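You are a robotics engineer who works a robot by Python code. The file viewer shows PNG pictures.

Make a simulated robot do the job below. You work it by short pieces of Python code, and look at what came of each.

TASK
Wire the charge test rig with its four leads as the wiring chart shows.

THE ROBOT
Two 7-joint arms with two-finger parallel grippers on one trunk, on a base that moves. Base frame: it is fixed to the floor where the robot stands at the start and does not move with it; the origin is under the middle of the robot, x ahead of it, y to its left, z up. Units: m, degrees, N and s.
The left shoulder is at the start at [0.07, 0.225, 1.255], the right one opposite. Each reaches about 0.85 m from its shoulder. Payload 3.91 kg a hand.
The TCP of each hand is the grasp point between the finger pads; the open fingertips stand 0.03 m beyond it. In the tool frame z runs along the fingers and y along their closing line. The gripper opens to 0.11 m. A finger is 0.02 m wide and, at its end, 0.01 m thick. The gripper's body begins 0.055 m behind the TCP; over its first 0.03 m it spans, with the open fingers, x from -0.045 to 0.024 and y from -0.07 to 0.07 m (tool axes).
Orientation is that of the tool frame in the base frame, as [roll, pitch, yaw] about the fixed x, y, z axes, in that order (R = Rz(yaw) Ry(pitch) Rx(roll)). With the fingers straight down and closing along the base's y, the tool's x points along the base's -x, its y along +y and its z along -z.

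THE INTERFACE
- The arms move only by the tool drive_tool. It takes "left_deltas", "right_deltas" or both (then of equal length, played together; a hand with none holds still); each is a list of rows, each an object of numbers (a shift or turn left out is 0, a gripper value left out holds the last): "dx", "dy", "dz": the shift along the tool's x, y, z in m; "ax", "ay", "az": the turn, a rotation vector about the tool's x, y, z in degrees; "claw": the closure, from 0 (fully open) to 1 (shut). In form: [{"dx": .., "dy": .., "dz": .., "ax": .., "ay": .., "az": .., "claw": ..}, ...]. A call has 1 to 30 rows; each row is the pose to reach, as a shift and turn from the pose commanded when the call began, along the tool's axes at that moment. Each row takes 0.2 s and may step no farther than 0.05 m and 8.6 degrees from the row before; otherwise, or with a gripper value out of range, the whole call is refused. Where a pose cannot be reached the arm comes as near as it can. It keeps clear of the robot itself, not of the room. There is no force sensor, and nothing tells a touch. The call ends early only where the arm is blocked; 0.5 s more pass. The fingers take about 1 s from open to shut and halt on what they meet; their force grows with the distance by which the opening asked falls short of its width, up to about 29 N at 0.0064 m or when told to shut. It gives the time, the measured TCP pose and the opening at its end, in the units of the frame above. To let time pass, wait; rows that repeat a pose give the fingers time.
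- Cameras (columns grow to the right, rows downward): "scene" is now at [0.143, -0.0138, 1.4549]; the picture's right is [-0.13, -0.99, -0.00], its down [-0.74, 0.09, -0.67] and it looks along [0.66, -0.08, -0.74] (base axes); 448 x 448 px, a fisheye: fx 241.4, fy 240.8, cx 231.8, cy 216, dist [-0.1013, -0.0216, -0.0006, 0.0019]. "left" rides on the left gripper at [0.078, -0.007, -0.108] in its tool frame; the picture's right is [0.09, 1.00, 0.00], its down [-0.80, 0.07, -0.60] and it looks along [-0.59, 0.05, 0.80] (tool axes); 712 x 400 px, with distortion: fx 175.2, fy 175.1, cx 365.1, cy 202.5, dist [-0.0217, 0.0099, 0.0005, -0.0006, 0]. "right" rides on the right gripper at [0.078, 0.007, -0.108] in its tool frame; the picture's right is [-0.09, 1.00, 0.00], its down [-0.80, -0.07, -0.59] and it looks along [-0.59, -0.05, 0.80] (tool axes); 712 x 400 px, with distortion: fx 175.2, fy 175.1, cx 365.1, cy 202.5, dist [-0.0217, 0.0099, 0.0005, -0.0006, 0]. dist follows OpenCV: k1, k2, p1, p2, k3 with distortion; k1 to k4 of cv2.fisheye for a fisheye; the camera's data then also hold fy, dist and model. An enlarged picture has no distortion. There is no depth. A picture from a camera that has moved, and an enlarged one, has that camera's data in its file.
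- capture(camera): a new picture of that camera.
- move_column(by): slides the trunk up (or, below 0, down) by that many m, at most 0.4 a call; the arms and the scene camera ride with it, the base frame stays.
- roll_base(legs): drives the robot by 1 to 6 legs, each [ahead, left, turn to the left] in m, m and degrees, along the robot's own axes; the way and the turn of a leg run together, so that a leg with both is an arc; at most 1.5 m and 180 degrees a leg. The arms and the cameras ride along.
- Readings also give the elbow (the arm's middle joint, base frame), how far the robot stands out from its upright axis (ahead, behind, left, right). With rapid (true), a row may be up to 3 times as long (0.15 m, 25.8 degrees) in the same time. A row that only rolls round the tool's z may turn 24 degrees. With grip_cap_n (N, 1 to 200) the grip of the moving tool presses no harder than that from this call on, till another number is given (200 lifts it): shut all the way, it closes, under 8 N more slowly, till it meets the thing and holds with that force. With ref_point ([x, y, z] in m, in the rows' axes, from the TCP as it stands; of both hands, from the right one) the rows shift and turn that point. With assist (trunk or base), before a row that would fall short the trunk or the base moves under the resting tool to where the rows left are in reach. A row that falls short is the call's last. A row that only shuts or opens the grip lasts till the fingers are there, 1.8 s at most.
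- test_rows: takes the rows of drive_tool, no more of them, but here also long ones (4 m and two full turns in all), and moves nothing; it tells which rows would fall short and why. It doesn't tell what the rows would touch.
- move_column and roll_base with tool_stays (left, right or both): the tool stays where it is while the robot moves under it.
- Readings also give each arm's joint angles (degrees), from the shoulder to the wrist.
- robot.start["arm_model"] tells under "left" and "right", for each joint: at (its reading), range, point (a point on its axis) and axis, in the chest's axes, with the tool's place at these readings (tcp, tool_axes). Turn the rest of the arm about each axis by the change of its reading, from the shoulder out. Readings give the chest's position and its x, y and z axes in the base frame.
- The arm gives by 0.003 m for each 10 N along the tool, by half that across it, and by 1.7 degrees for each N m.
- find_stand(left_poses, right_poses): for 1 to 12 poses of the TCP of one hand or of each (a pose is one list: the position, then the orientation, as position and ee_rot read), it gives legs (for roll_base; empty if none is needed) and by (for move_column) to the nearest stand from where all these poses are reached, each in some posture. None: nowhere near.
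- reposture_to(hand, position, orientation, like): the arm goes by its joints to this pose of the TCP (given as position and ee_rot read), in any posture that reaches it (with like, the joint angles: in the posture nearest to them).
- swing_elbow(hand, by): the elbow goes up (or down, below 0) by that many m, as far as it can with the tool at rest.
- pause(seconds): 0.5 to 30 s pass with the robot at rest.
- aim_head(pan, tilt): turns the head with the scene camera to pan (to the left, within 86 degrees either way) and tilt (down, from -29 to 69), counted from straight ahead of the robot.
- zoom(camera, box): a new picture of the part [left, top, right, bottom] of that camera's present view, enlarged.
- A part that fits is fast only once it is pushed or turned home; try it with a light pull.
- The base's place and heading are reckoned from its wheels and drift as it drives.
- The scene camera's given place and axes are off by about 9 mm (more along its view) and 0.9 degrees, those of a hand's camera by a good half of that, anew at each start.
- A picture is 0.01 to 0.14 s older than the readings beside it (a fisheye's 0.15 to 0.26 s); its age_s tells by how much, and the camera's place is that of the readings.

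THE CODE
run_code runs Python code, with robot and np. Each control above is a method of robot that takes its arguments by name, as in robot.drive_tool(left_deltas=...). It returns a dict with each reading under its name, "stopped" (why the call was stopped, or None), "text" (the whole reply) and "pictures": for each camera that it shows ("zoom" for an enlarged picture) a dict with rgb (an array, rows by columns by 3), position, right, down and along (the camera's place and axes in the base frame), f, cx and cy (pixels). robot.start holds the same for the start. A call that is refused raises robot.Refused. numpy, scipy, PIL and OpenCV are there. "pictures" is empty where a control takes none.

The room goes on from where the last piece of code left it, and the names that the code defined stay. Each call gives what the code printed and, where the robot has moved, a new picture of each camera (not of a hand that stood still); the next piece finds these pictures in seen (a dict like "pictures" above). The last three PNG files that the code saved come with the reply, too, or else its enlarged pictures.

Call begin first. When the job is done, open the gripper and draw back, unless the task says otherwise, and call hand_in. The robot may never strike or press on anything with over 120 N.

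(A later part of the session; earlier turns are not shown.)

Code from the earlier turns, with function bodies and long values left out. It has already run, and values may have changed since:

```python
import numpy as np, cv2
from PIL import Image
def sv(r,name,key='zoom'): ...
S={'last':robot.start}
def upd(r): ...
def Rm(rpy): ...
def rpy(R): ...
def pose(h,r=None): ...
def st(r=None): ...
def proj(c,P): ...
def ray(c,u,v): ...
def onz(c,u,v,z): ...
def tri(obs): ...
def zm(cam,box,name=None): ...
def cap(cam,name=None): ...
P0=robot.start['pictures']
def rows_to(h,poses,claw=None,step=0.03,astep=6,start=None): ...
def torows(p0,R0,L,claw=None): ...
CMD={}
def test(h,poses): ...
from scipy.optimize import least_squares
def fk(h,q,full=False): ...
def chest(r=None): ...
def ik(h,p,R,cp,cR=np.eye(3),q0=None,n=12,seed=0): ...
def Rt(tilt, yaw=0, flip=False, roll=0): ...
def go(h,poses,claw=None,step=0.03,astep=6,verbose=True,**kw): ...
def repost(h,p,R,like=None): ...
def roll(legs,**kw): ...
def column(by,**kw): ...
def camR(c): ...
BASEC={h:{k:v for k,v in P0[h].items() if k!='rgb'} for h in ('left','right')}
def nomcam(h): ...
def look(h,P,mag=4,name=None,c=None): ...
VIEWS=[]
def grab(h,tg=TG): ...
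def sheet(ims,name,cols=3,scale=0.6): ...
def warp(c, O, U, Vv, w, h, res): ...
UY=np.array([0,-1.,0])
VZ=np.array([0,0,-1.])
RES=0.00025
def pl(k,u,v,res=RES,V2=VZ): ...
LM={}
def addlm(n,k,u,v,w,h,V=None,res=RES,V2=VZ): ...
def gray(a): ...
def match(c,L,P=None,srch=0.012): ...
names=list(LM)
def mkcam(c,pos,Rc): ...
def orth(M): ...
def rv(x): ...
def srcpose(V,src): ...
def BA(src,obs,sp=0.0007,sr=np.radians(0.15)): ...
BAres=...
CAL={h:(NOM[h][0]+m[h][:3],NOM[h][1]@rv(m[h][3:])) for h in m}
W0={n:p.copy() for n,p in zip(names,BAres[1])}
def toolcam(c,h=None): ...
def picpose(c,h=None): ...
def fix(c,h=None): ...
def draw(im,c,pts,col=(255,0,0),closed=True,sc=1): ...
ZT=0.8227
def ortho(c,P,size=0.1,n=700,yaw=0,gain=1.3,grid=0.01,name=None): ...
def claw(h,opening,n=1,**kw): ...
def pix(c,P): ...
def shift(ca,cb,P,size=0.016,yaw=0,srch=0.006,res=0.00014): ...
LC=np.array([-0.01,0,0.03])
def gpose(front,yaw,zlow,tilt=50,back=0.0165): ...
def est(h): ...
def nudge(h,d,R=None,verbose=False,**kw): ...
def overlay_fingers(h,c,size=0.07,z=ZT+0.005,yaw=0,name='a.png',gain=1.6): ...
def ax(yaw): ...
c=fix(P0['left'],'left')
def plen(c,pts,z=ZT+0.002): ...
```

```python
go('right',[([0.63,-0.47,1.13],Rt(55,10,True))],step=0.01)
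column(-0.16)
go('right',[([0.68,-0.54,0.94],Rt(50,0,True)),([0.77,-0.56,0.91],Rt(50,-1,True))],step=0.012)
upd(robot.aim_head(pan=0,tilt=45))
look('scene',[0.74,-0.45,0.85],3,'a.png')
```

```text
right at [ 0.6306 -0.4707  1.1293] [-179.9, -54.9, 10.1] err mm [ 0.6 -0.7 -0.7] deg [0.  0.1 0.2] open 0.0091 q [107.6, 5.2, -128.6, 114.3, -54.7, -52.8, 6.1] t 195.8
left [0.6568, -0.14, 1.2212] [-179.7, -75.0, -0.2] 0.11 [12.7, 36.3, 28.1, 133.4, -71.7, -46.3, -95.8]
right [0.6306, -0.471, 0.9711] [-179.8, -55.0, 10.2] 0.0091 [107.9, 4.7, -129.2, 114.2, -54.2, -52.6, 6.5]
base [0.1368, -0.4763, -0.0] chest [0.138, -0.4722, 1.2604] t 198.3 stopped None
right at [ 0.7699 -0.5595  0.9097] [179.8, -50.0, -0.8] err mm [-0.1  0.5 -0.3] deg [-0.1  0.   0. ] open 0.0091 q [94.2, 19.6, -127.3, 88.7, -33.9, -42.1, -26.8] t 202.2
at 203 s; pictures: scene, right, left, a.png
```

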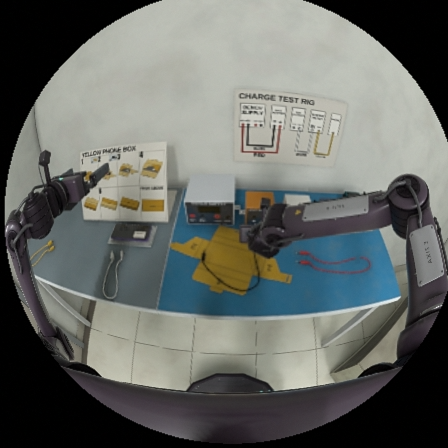

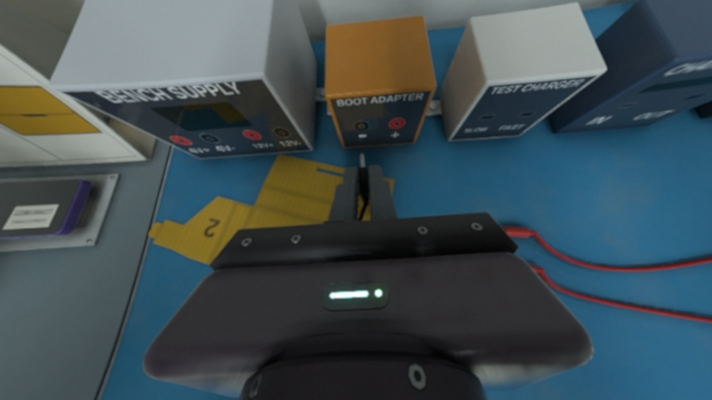

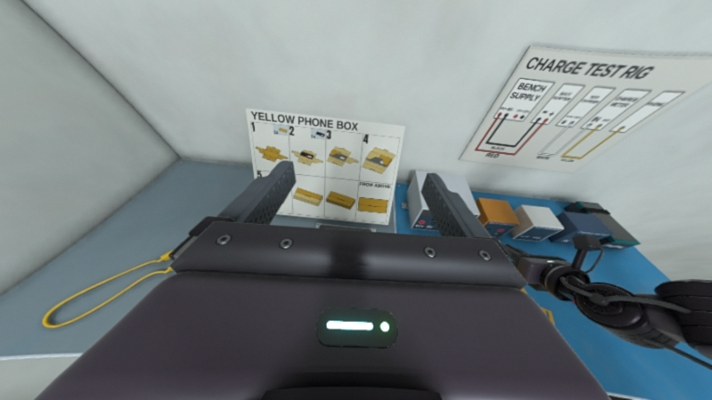

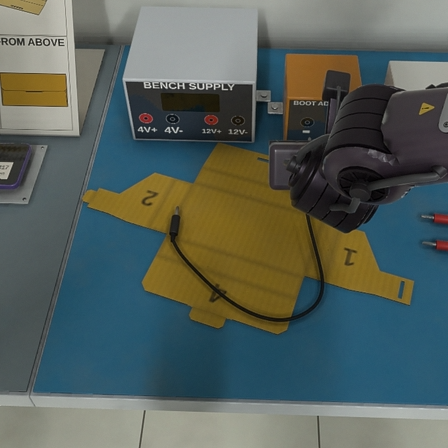

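```python
m,P,D,e,good=BAres
BC={}
for vi,V in enumerate(VIEWS):
    p,R=srcpose(V,'pic');R=R@rv(D[vi,3:]);p=p+D[vi,:3];h=V['h']
    for k,c in V['z'].items(): BC[vi,k]=mkcam(c,p+R@CAL[h][0],R@CAL[h][1])
pn=[n for n in names if LM[n]['k'] not in('card',) and n not in('tPHO','tNE')]
A=np.array([W0[n] for n in pn]);u_,s_,vt=np.linalg.svd(A-A.mean(0));nx=vt[2]*np.sign(vt[2][0]);print('normal',nx,s_)
so=['4V+','4V-','12V+','12V-','B-','B+','SLOW','FAST','IN','OUT','PH'];B=np.array([W0[n] for n in so]);ny=np.linalg.svd(B-B.mean(0))[2][0];ny*=np.sign(ny[1]);ny-=nx*(ny@nx);ny/=np.linalg.norm(ny)
RG0=np.stack([nx,ny,np.cross(nx,ny)],1);OG0=W0['4V+']
G={n:RG0.T@(W0[n]-OG0) for n in names}
for n in so+['tPHO','c3']: print(n,(G[n]*1000).round(2))
def toG(c,O,R): return mkcam(c,R.T@(c['position']-O),R.T@camR(c))
for n in names:
    L=LM[n]
    if L['k']=='card': continue
    st_=[warp(toG(BC[o[0],o[1]],OG0,RG0),G[n],UY,VZ,L['T'].shape[1],L['T'].shape[0],RES) for o in good if o[2]==n]
    L['TG']=np.median(np.array(st_),0).astype(np.uint8)
ims=[]
for n in so:
    st_=[warp(toG(BC[o[0],o[1]],OG0,RG0),G[n],UY,VZ,241,241,0.0001) for o in good if o[2]==n]
    im=cv2.convertScaleAbs(np.median(np.array(st_),0).astype(np.uint8),alpha=1.5);cv2.line(im,(120,0),(120,240),(0,255,0));cv2.line(im,(0,120),(240,120),(0,255,0));ims.append(im)
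sheet(ims,'a.png',4,1.3)
r=upd(robot.swing_elbow(hand='left',by=0.22));CMD.pop('left',None);st()
claw('left',0.02)
test('left',[([0.70,-0.25,1.05],Rt(70,-30,True)),([0.77,-0.39,0.90],Rt(78,-60,True))])
```

```text
normal [ 9.99458224e-01 -3.29102294e-02 -4.18118223e-04] [9.66085398e-01 1.03630595e-01 4.40723978e-04]
4V+ [0. 0. 0.]
4V- [  0.04 -35.91  -0.04]
12V+ [  0.09 -87.83  -0.1 ]
12V- [   0.14 -123.87    0.  ]
B- [ 1.30e-01 -2.17e+02 -1.50e-01]
B+ [ 1.5000e-01 -2.5704e+02 -2.0000e-01]
SLOW [ 4.0000e-02 -3.5607e+02 -2.3000e-01]
FAST [ 2.0000e-02 -3.9815e+02 -8.0000e-02]
IN [-3.0000e-02 -4.9606e+02 -4.0000e-02]
OUT [-3.0000e-02 -5.4808e+02 -1.0000e-02]
PH [ 2.0000e-02 -6.6694e+02 -3.0000e-02]
tPHO [   2.23 -651.35  -27.11]
c3 [ -64.38 -217.61  -43.71]
left [0.6574, -0.1399, 1.2192] [-179.8, -74.9, 0.1] 0.11 [-57.1, 79.4, 69.4, 136.0, -33.5, -33.2, -74.4]
right [0.7696, -0.5592, 0.9094] [179.8, -50.0, -0.9] 0.0091 [93.9, 19.4, -127.5, 88.4, -33.5, -42.1, -26.9]
base [0.1368, -0.4763, -0.0] chest [0.1385, -0.4741, 1.2608] t 205.8 stopped None
left opening 0.0202 None
every row is in reach
at 207 s; pictures: scene, left, a.png
```

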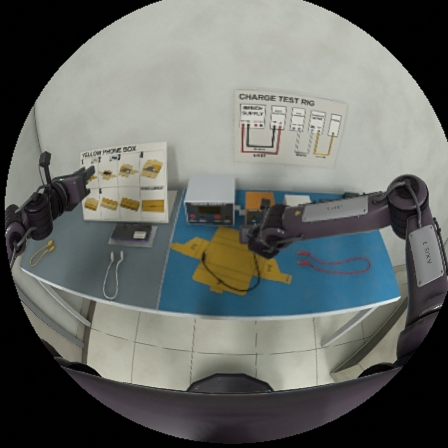

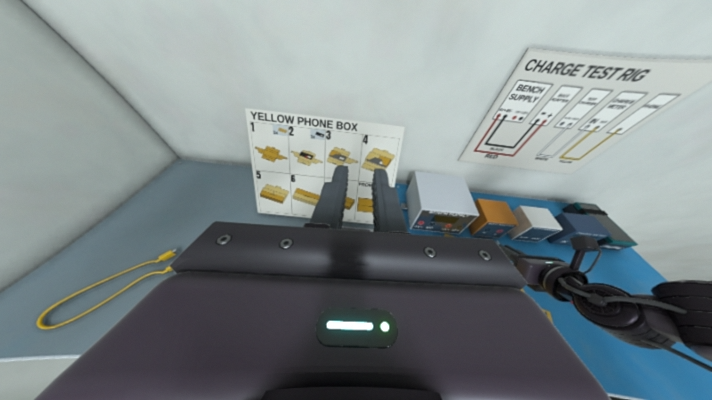

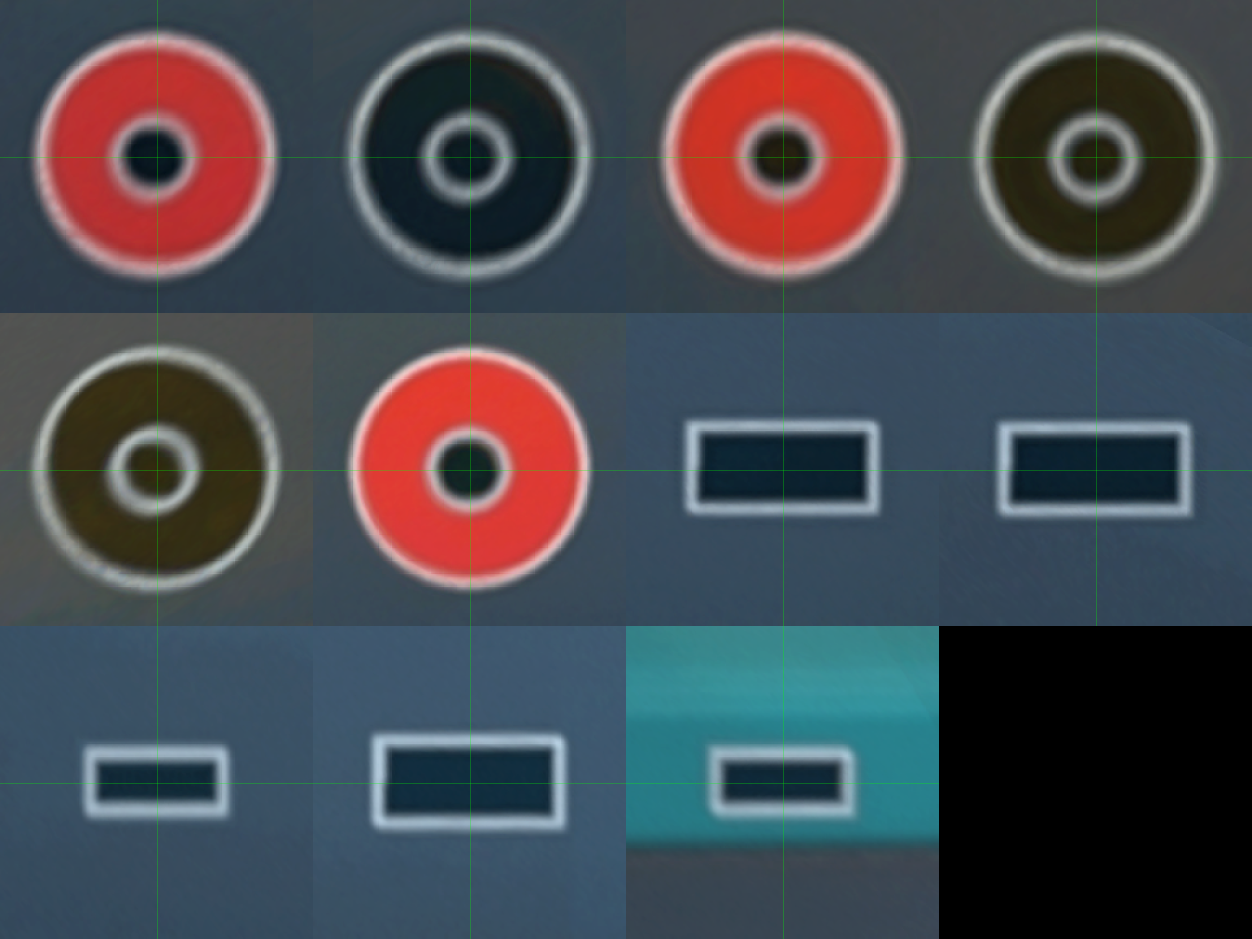

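```python
SOCK={n:np.array([0,G[n][1]+0.0001,0.00005]) for n in so}
repost('left',[0.66,-0.22,1.14],Rt(65,-20,True),like=[90,70,-95,120,-20,-35,-70])
go('left',[([0.72,-0.30,1.0],Rt(72,-45,True)),([0.77,-0.38,0.905],Rt(78,-60,True))])
print(S['last']['left_elbow'])
```

```text
left [0.6598, -0.22, 1.1416] [180.0, -65.2, -19.9] [34.2, 93.9, -35.0, 133.0, -24.0, -18.2, -79.3] None elbow [0.2133, 0.0497, 1.2708]
left at [ 0.7698 -0.381   0.906 ] [179.5, -78.1, -59.9] err mm [-0.2 -1.   1. ] deg [-0.1  0.  -0.4] open 0.0202 q [40.3, 38.5, -59.0, 70.3, -19.1, 28.0, -137.2] t 216.7
[0.3697, -0.0746, 1.0744]
at 217 s; pictures: scene, left
```

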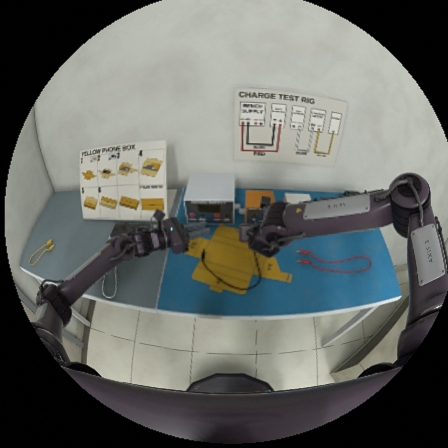

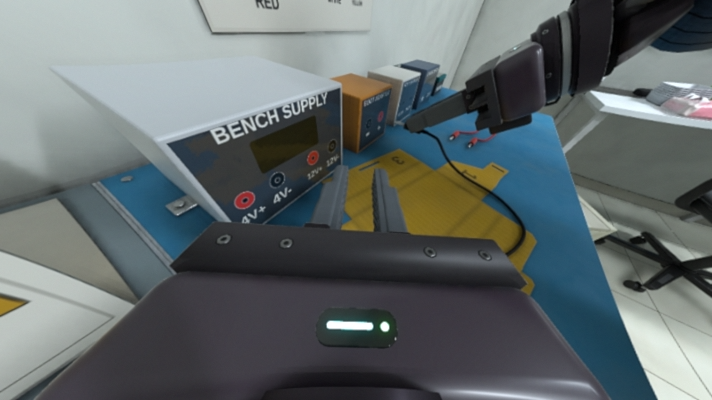

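```python
TW={'O':OG0.copy(),'R':RG0.copy()}
def g2w(P): return TW['O']+TW['R']@np.array(P,float)
GRP={'supply':[0,-0.062,-0.005],'boot':[0,-0.237,0.005],'chg':[0,-0.377,0.005],'meter':[0,-0.522,0.005],'phone':[0,-0.667,-0.01]}
def matchG(c,n,srch):
    L=LM[n];return match(c,dict(T=L['TG'],res=RES,V2=VZ),P=G[n],srch=srch)
def loc(h,srch=0.015,verbose=True,thr=0.75):
    c=nomcam(h);zs={}
    for k,Pg in GRP.items():
        Pw=g2w(Pg);d=Pw-c['position'];dist=np.linalg.norm(d);cs=d@c['along']/dist
        if cs<0.45 or dist>0.55: continue
        u,v=proj(c,Pw)[0]
        if v>235 and 130<u<600: continue
        ext=0.15 if k=='supply' else 0.10
        z=look(h,Pw,float(np.clip(400/(175*ext/dist/cs**1.5),1.5,6)))
        if z is not None: zs[k]=z
    c0=toG(fix(list(zs.values())[0]),TW['O'],TW['R']);p0,R0=c0['position'],orth(camR(c0));x=np.zeros(6)
    for it,sr in enumerate((srch,0.002)):
        ob=[]
        for k,z in zs.items():
            cg=mkcam(z,p0+x[:3],R0@rv(x[3:]))
            for n in names:
                if LM[n]['k']!=k: continue
                uv,s=matchG(cg,n,sr)
                if s>thr and 10<uv[0]<702 and 10<uv[1]<388: ob.append((z,n,uv,s))
        def res(x):
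            e=[proj(mkcam(z,p0+x[:3],R0@rv(x[3:])),G[n])[0]-uv for z,n,uv,s in ob]
            return np.r_[np.ravel(e)/0.3,x[:3]/0.008,x[3:]/np.radians(0.6)]
        s_=least_squares(res,x,loss='cauchy' if it else 'soft_l1',x_scale=0.001);x=s_.x
    e=np.linalg.norm(s_.fun[:-6].reshape(-1,2),axis=1)*0.3
    if verbose: print(h,'loc',len(ob),'med px',np.median(e).round(2),'max',e.max().round(2),'shift',(x[:3]*1000).round(1),np.degrees(x[3:]).round(2))
    pc,Rc=p0+x[:3],R0@rv(x[3:]);Rt_=Rc@CAL[h][1].T
    return dict(h=h,pos=pc,R=Rc,tp=pc-Rt_@CAL[h][0],tR=Rt_,z=list(zs.values())[0],n=len(ob))
def setTW(L):
    p,R=est(L['h']);Rw=R@L['tR'].T;yaw=np.arctan2(Rw[1,0],Rw[0,0]);Rw=Rm([0,0,np.degrees(yaw)])
    TW['R']=Rw;TW['O']=p-Rw@L['tp'];print('rig at',TW['O'].round(4),'yaw',np.degrees(yaw).round(2))
def lookG(L,Pg,mag=6):
    h=L['h'];c=mkcam(BASEC[h],L['pos'],L['R']);u,v=proj(c,Pg)[0];w=356/mag;hh=200/mag
    u=np.clip(u,w,712-w);v=np.clip(v,hh,400-hh)
    z=zm(h,[round(u-w),round(v-hh),round(u+w),round(v+hh)]);return mkcam(z,L['pos'],L['R'])
LR=loc('right');setTW(LR);LL=loc('left');LR=loc('right',0.005)
print('right tool in G',LR['tp'].round(4),rpy(LR['tR']).round(2))
def plane(c,P,U,V2,wmm=60,hmm=40,ppm=12,gain=1.5,marks=()):
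    w,h=int(wmm*ppm)|1,int(hmm*ppm)|1;U=np.array(U,float);V2=np.array(V2,float);P=np.array(P,float)
    im=cv2.convertScaleAbs(warp(c,P,U,V2,w,h,0.001/ppm),alpha=gain)
    cx,cy=w//2,h//2
    for k in range(-100,101):
        l=10 if k%5==0 else 4
        cv2.line(im,(cx+k*ppm,0),(cx+k*ppm,l),(255,255,0));cv2.line(im,(0,cy+k*ppm),(l,cy+k*ppm),(255,255,0))
        if k%5==0: cv2.putText(im,str(k),(cx+k*ppm-8,24),0,0.4,(255,255,0));cv2.putText(im,str(k),(12,cy+k*ppm+4),0,0.4,(255,255,0))
    return im
tipT=LC+Rt(50,0,True).T@np.array([0.0165+0.015,0,0.0045])+[0,0.0006,0]
tipG=LR['tp']+LR['tR']@tipT;print('tip guess',tipG.round(4),'sock',SOCK['B-'])
zr=lookG(LR,tipG);zl=lookG(LL,tipG)
a=plane(zr,tipG,[-1,0,0],[0,1,0]);b=plane(zl,tipG,[-1,0,0],[0,0,-1])
sheet([a,b,zr['rgb'],zl['rgb']],'a.png',2,1)
```

```text
right loc 23 med px 0.07 max 0.21 shift [3.6 1.8 1.5] [-0.01 -0.1  -0.35]
rig at [ 0.8706 -0.3457  0.867 ] yaw -2.21
left loc 18 med px 0.1 max 0.27 shift [-0.1 -0.8 -0.2] [-0.07  0.08  0.06]
right loc 23 med px 0.06 max 0.15 shift [ 0.4 -0.4  0.7] [ 0.04 -0.07 -0.03]
right tool in G [-0.094  -0.2193  0.041 ] [179.99 -50.     1.12]
tip guess [-0.046  -0.2189  0.0186] sock [ 0.00000000e+00 -2.16898211e-01  5.00000000e-05]
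at 217 s; pictures: a.png
```

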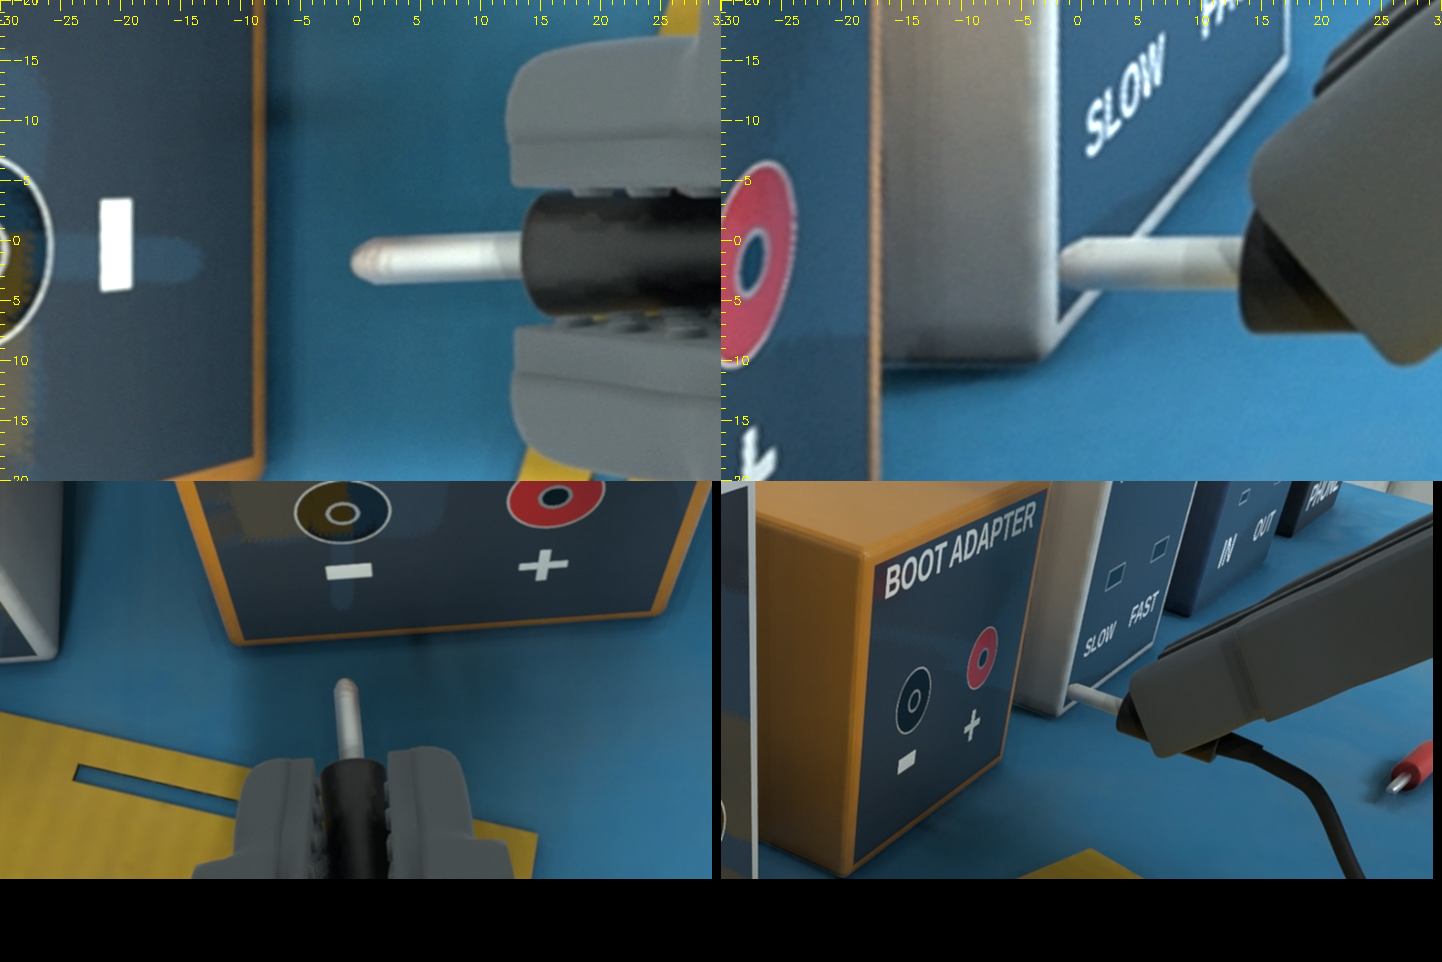

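```python
def tri2(ca,cb,P,top,side):
    # top/side: mm marks in the plane pictures (u to -x; v to +y in the top one, to -z in the side one)
    A=P+np.array([-top[0],top[1],0])/1000;B=P+np.array([-side[0],0,-side[1]])/1000
    return tri([pix(ca,A),pix(cb,B)])
def axis2(ca,cb,P,top0,top1,side0,side1):
    n=[]
    for c,(a,b) in ((ca,[P+np.array([-t[0],t[1],0])/1000 for t in (top0,top1)]),(cb,[P+np.array([-t[0],0,-t[1]])/1000 for t in (side0,side1)])):
        n.append(np.cross(a-c['position'],b-c['position']))
    d=np.cross(*n);d/=np.linalg.norm(d);return d*np.sign(d[0])
PLUG={}
def setplug(L,tip,axis,up=np.array([0,0,1.])):
    y=np.cross(up,axis);y/=np.linalg.norm(y);Rp=np.stack([axis,y,np.cross(axis,y)],1)
    PLUG[L['h']]=(L['tR'].T@(tip-L['tp']),L['tR'].T@Rp);print('tip',tip.round(4),'plug rpy',rpy(Rp).round(2),'in tool',PLUG[L['h']][0].round(4))
def plugG(L):
    t,Rp=PLUG[L['h']];return L['tp']+L['tR']@t,L['tR']@Rp
def rep(L,s):
    t,Rp=plugG(L);print('   tip-socket mm',((t-SOCK[s])*1000).round(2),'rpy',rpy(Rp).round(2));return t-SOCK[s]
def correct(L,s,gap,rot=True,off=(0,0),gain=1.0,**kw):
    # one relative move that takes the plug's tip to gap before socket s
    h=L['h'];t,Rp=plugG(L);tT,RT=PLUG[h]
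    Rn=RT.T if rot else L['tR'];pn=SOCK[s]+[-gap,off[0],off[1]]-Rn@tT
    p,R=CMD.get(h) or pose(h);dR=TW['R']@Rn@L['tR'].T@TW['R'].T
    return go(h,(p+gain*TW['R']@(pn-L['tp']),orth(dR@R)),verbose=False,**kw)
def servo(h,s,gap,tol=0.0003,n=6,off=(0,0),L=None):
    L=L or loc(h,0.008,False)
    for i in range(n):
        e=rep(L,s)+[gap,-off[0],-off[1]];a=np.abs(rpy(plugG(L)[1])).max()
        if np.abs(e[1:]).max()<tol and abs(e[0])<0.001 and a<0.6: break
        correct(L,s,gap,rot=a>0.4,off=off,step=0.01,astep=3);upd(robot.pause(seconds=0.5));L=loc(h,0.008,False)
    else: rep(L,s)
    return L
ctr,e_=tri2(zr,zl,tipG,(1.2,1.75),(0.4,1.9));d=axis2(zr,zl,tipG,(1.2,1.75),(13,1.25),(0.4,1.9),(12,1.9));print(ctr,e_,d)
setplug(LR,ctr+0.002*d,d)
LR=servo('right','B-',0.012,n=2,L=LR)
LR=servo('right','B-',0.003,L=LR)
def both(Lw,Lo,P=None,name='a.png',gain=1.4,**kw):
    P=plugG(Lw)[0] if P is None else np.array(P)
    zr=lookG(Lw,P);zl=lookG(Lo,P)
    a=plane(zr,P,[-1,0,0],[0,1,0],gain=gain,**kw);b=plane(zl,P,[-1,0,0],[0,0,-1],gain=gain,**kw)
    sheet([a,b,cv2.convertScaleAbs(zr['rgb'],alpha=gain),cv2.convertScaleAbs(zl['rgb'],alpha=gain)],name,2,1);return zr,zl,P
LL=loc('left',0.006);zr,zl,Pc=both(LR,LL,SOCK['B-'])
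```

```text
[-0.04683617 -0.21715602  0.01753289] [0.0002, 0.0002] [0.99896227 0.04169236 0.01833397]
tip [-0.0448 -0.2171  0.0176] plug rpy [ 0.   -1.05  2.39] in tool [ 0.0137 -0.0012  0.0528]
   tip-socket mm [-44.84  -0.17  17.52] rpy [ 0.   -1.05  2.39]
   tip-socket mm [-12.11   0.5    0.19] rpy [ 0.25  0.03 -0.2 ]
   tip-socket mm [-11.58  -0.16  -0.04] rpy [ 0.25  0.02 -0.21]
   tip-socket mm [-11.58  -0.16  -0.04] rpy [ 0.25  0.02 -0.21]
   tip-socket mm [-2.86 -0.64  0.24] rpy [ 0.25  0.01 -0.22]
   tip-socket mm [-3.06 -0.5   0.1 ] rpy [ 0.25  0.03 -0.21]
   tip-socket mm [-2.9   0.3  -0.87] rpy [ 0.26  0.03 -0.21]
   tip-socket mm [-3.35  0.45  0.57] rpy [ 0.25  0.02 -0.21]
   tip-socket mm [-3.14  0.2  -0.48] rpy [ 0.25  0.04 -0.21]
   tip-socket mm [-2.96 -0.01  0.58] rpy [ 0.25  0.03 -0.21]
left loc 15 med px 0.07 max 0.22 shift [-0.  -0.7 -0.6] [-0.06  0.07  0.08]
at 226 s; pictures: scene, right, a.png
```

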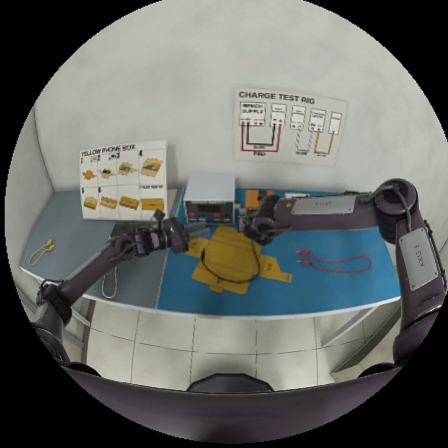

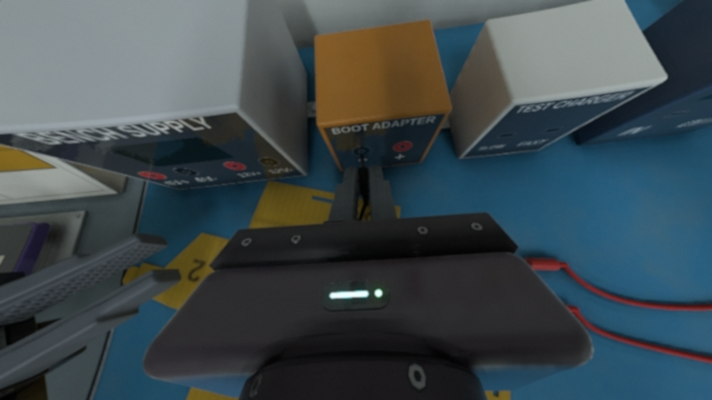

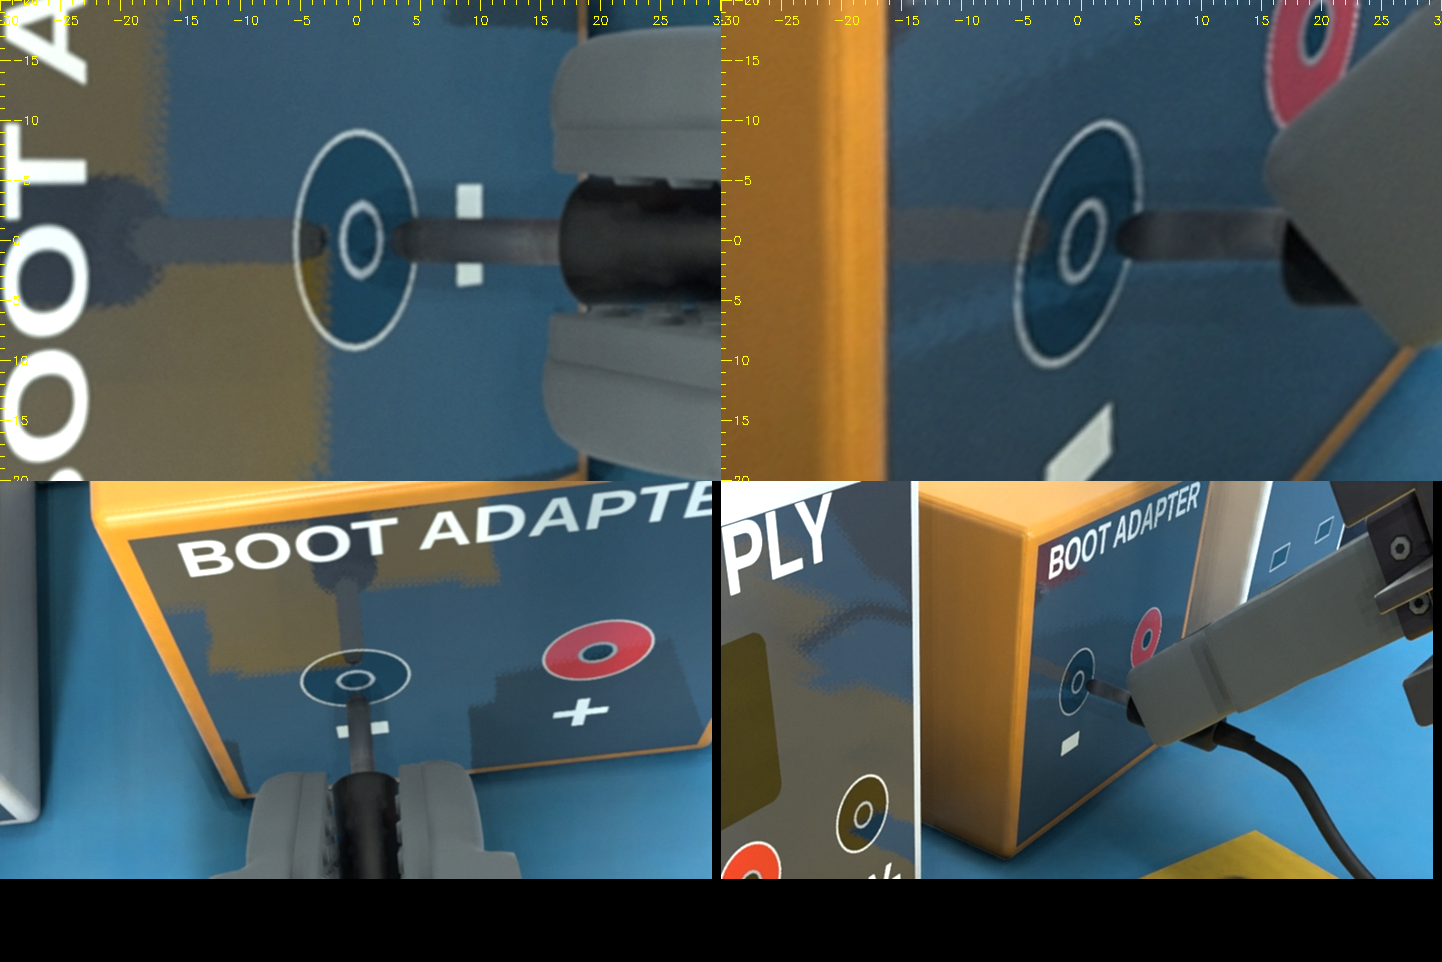

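```python
def push(h,dx,dy=0,dz=0,step=0.002):
    nudge(h,TW['R']@np.array([dx,dy,dz]),step=step);upd(robot.pause(seconds=0.5));return loc(h,0.008,False)
LR=push('right',0.006,0,-0.0003);e=rep(LR,'B-')
if e[0]>0.0018:
    LR=push('right',0.006);e=rep(LR,'B-')
LL=loc('left',0.006);zr,zl,Pc=both(LR,LL,SOCK['B-'])
```

```text
tip-socket mm [2.54 0.07 0.5 ] rpy [ 0.19  0.29 -0.3 ]
   tip-socket mm [5.95 0.31 0.97] rpy [ 0.23  0.35 -0.18]
left loc 10 med px 0.06 max 0.14 shift [ 0.  -0.7 -0.4] [-0.09  0.08  0.07]
at 229 s; pictures: scene, right, a.png
```

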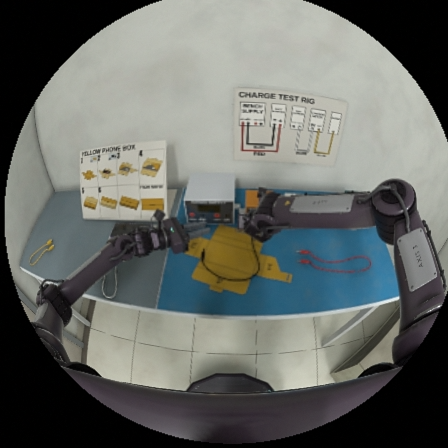

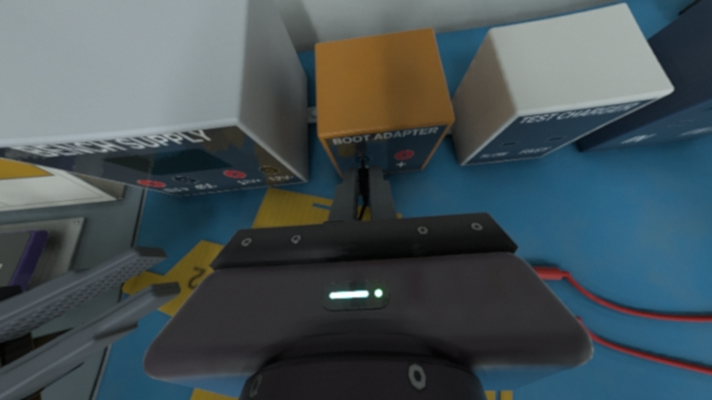

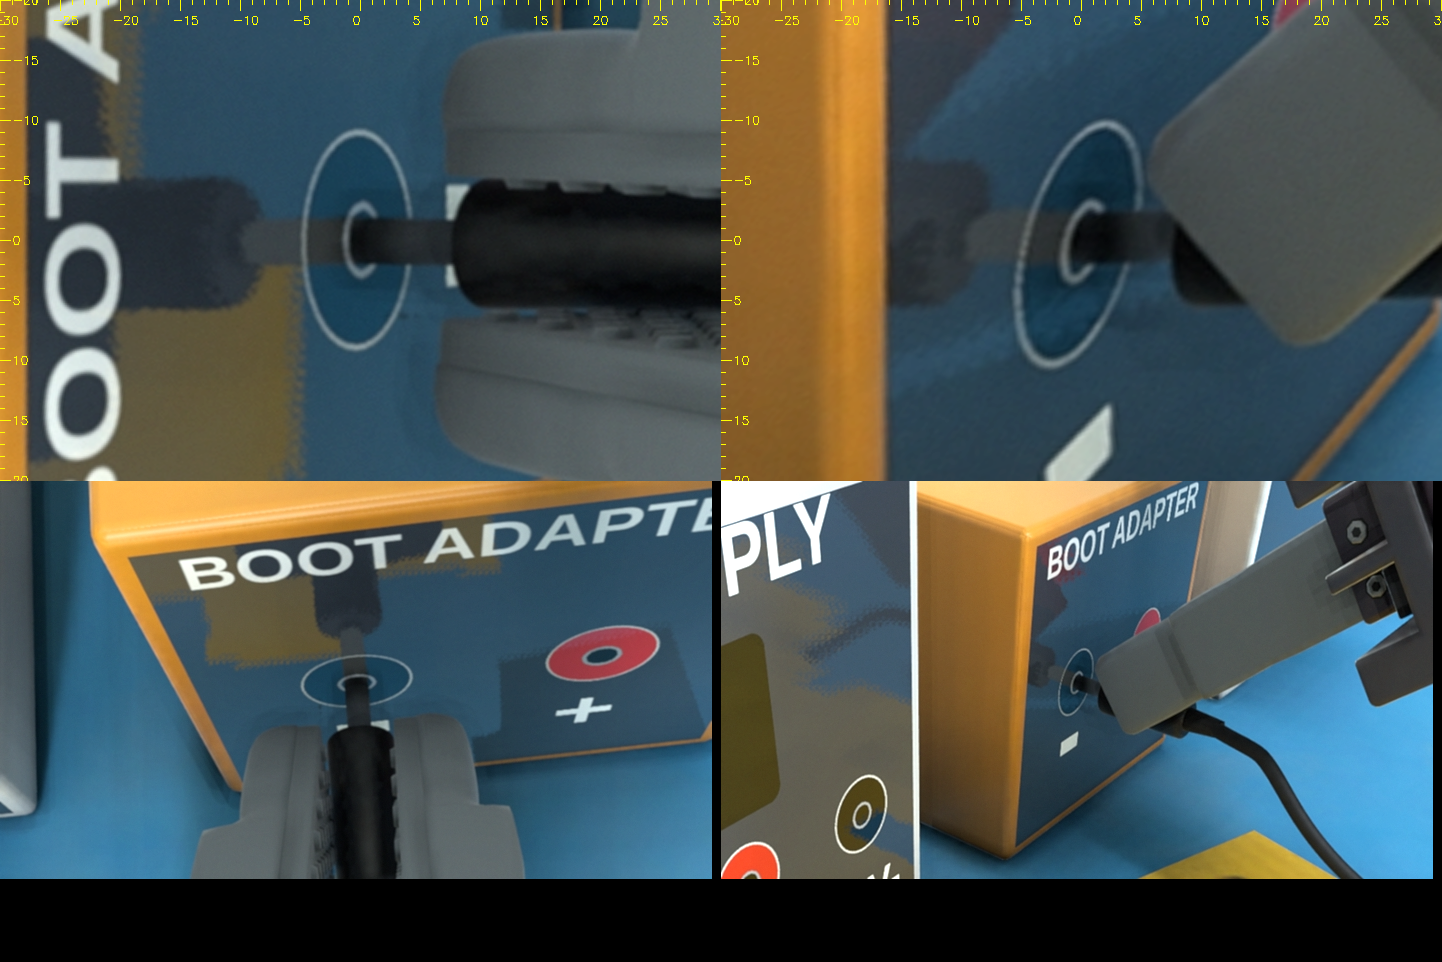

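```python
LR=push('right',0.005,0,-0.0006);e=rep(LR,'B-')
LR=push('right',0.004,0,-0.0002);e=rep(LR,'B-')
LL=loc('left',0.006);zr,zl,Pc=both(LR,LL,SOCK['B-'])
```

```text
tip-socket mm [10.    0.43  0.77] rpy [ 0.23  0.23 -0.24]
   tip-socket mm [11.91  1.14 -0.49] rpy [ 0.16  0.53 -0.15]
left loc 9 med px 0.06 max 0.15 shift [-0.7  1.2 -0.9] [-0.06 -0.03  0.02]
at 232 s; pictures: scene, right, a.png
```

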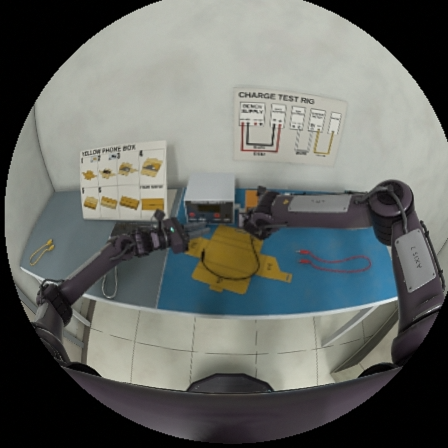

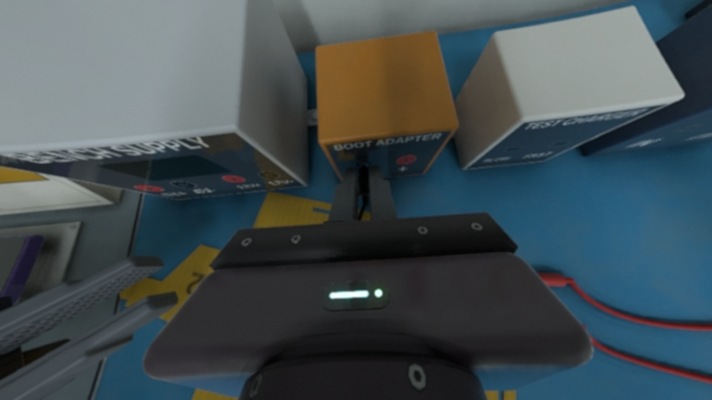

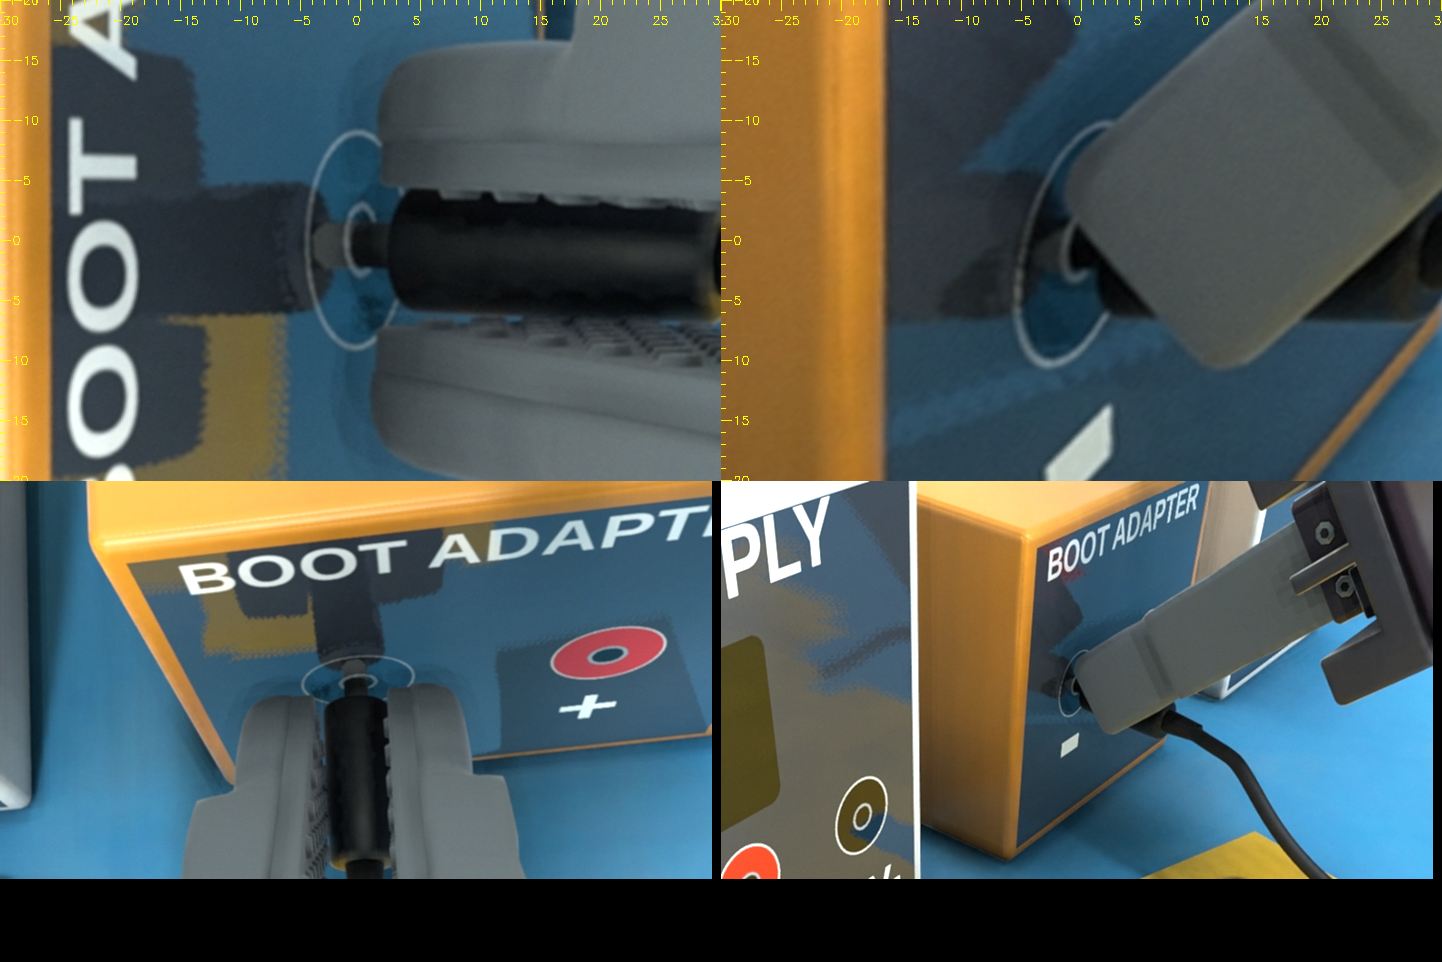

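```python
LR=push('right',0.004,-0.001,0.0002);e=rep(LR,'B-')
print(pose('right')[0]-CMD['right'][0])
LL=loc('left',0.006);zr,zl,Pc=both(LR,LL,SOCK['B-'])
```

```text
tip-socket mm [16.29  0.91 -0.61] rpy [0.24 0.6  0.12]
[-0.005525    0.00142256 -0.00147611]
left loc 9 med px 0.06 max 0.16 shift [-0.7  1.3 -1.1] [-0.03 -0.04  0.05]
at 233 s; pictures: scene, right, a.png
```

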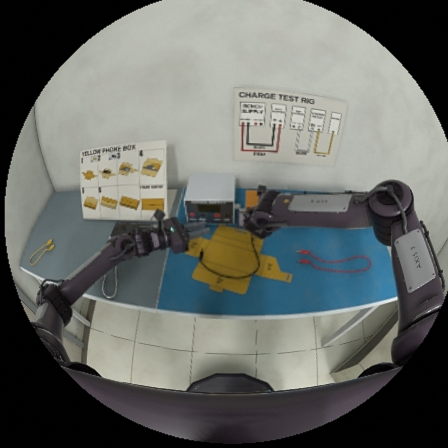

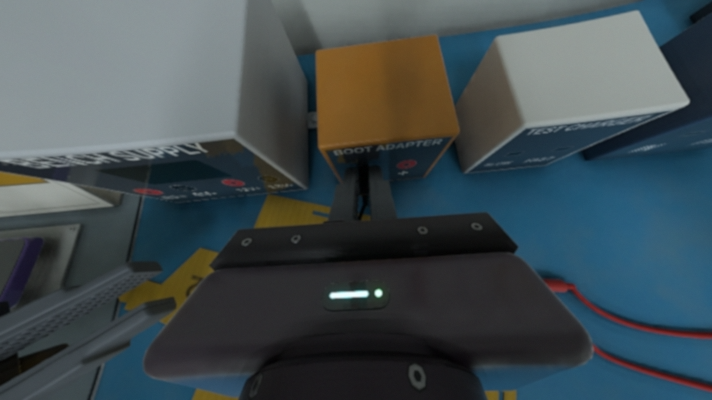

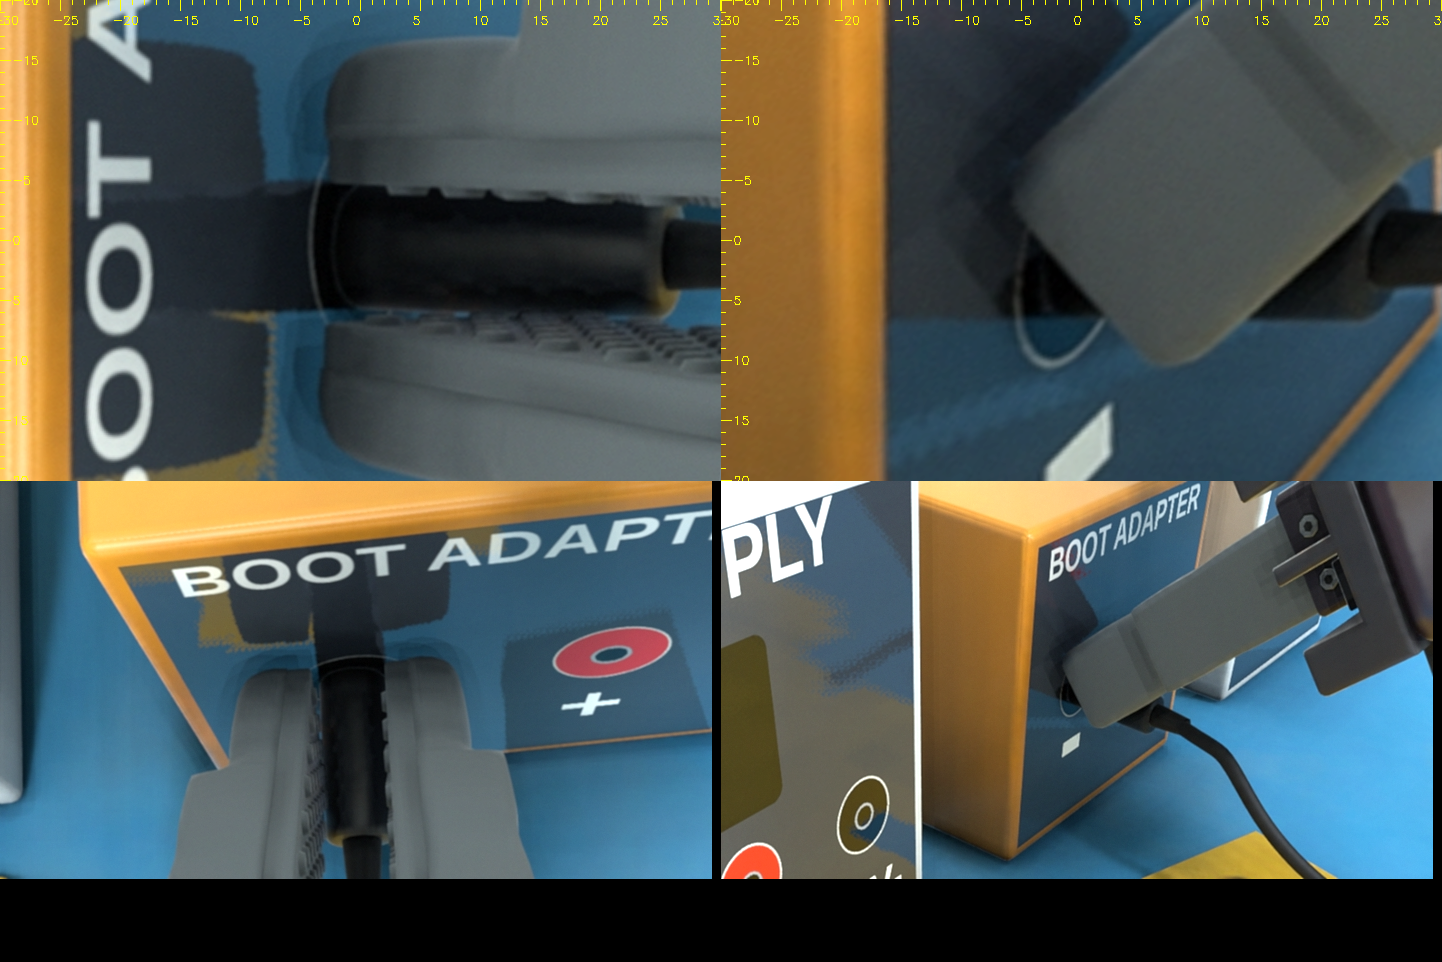

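```python
LR=push('right',-0.004,0,0);e=rep(LR,'B-');print(pose('right')[0]-CMD['right'][0])
LR=push('right',-0.003,0,0);e=rep(LR,'B-');print(pose('right')[0]-CMD['right'][0])
LR=push('right',-0.0015,0,0);e=rep(LR,'B-');print(pose('right')[0]-CMD['right'][0])
LL=loc('left',0.006);zr,zl,Pc=both(LR,LL,SOCK['B-'],gain=2)
```

```text
tip-socket mm [16.29  0.9  -0.54] rpy [0.34 0.38 0.13]
[-0.00162798  0.00116833 -0.00167611]
   tip-socket mm [16.29  0.82 -0.43] rpy [0.37 0.04 0.05]
[ 0.00126979  0.00105266 -0.00177611]
   tip-socket mm [16.27  0.68 -0.3 ] rpy [ 0.46 -0.18  0.04]
[ 0.00266868  0.00089482 -0.00187611]
left loc 9 med px 0.06 max 0.16 shift [ 0.3 -0.6 -0. ] [-0.07 -0.05  0.08]
at 236 s; pictures: scene, a.png
```

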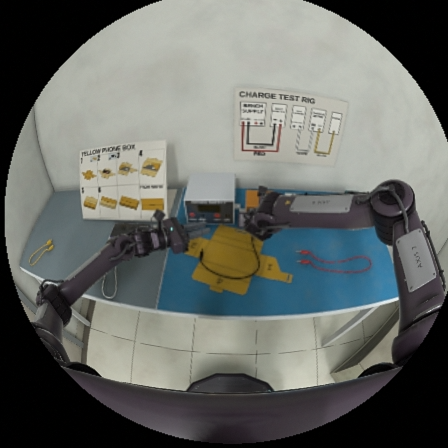

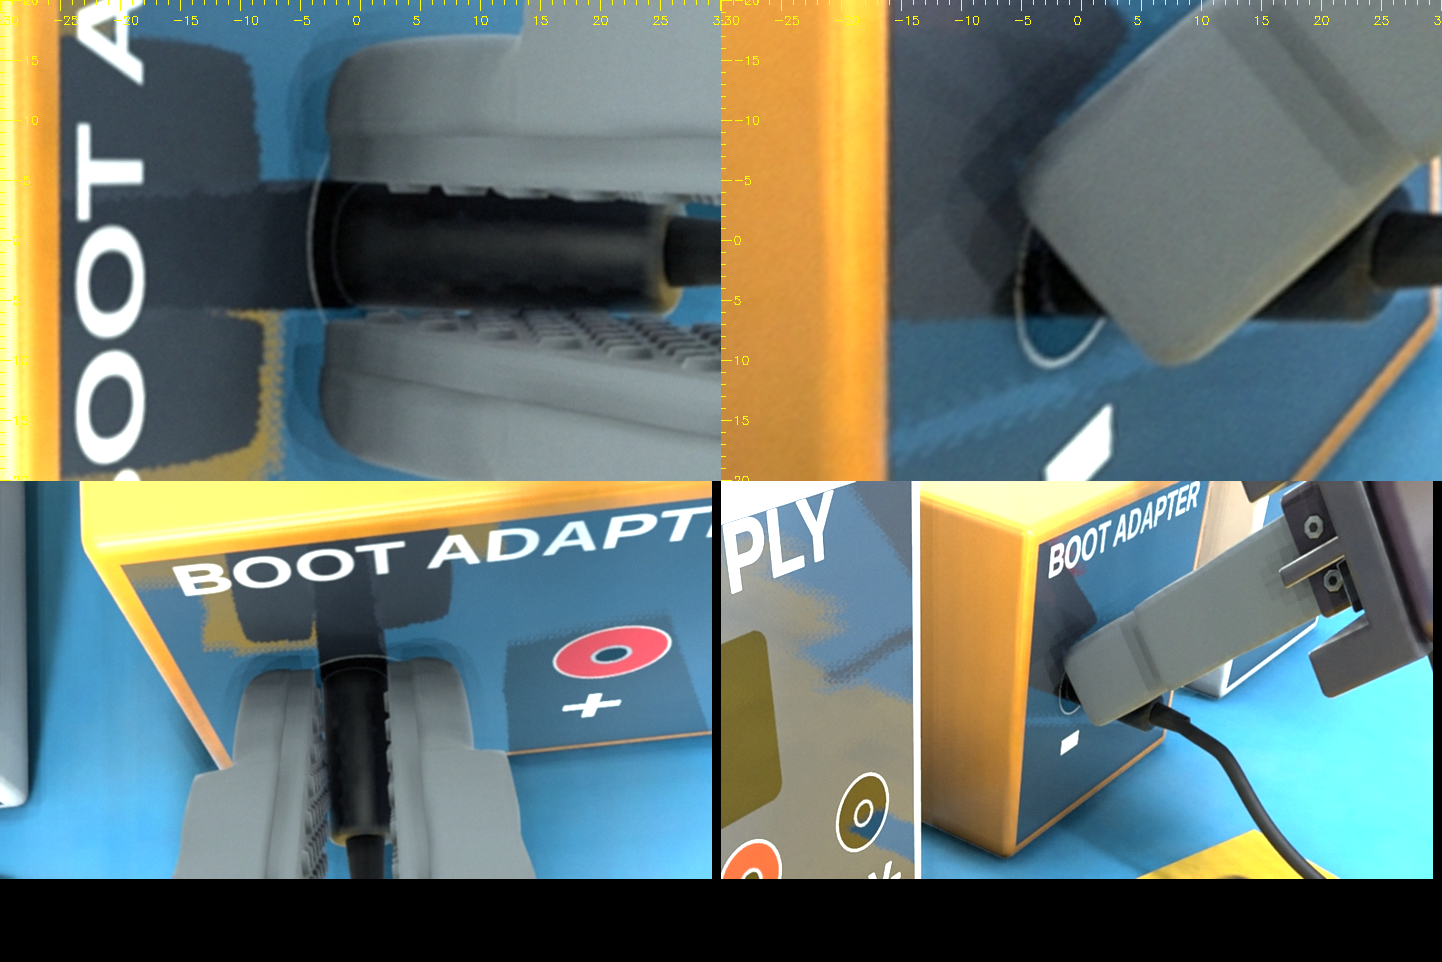

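```python
def release(h,opening=0.026):
    claw(h,opening);p,R=CMD[h];go(h,[(p+TW['R']@np.array([-0.012,0,0.02]),R),(p+TW['R']@np.array([-0.04,0,0.06]),R)],step=0.01,verbose=False)
nudge('right',TW['R']@np.array([0.0027,0,0]))
release('right')
go('right',([0.74,-0.66,0.98],Rt(65,30,True)))
LL=loc('left',0.006);z=lookG(LL,SOCK['B-']+[-0.015,0,0]);Image.fromarray(cv2.convertScaleAbs(z['rgb'],alpha=1.5)).save('b.png')
claw('left',0.032)
go('left',[([0.72,-0.36,0.94],Rt(60,-30,True)),([0.69,-0.39,0.90],Rt(50,-5,True))])
Pk=[0.72,-0.395,ZT+0.0065]
z1=fix(look('left',Pk,3.5));im,f1=ortho(z1,Pk,0.1,name='a.png',yaw=0,gain=1.3)
```

```text
right opening 0.0264 None
right at [ 0.7383 -0.6602  0.98  ] [179.8, -64.9, 29.7] err mm [-1.7 -0.2  0. ] deg [-0.1  0.  -0.5] open 0.0264 q [95.6, 61.2, -129.5, 107.3, 10.2, -15.2, -91.2] t 242.3
left loc 16 med px 0.11 max 0.35 shift [-1.2 -1.8 -0.4] [-0.05  0.04  0.06]
left opening 0.0322 None
left at [ 0.689  -0.3903  0.9007] [179.8, -49.8, -5.0] err mm [-1.  -0.3  0.7] deg [-0.1  0.2 -0.2] open 0.0322 q [29.8, 37.9, -60.6, 107.8, -1.2, -61.9, -114.9] t 246.4
at 246 s; pictures: scene, right, left, b.png, a.png
```

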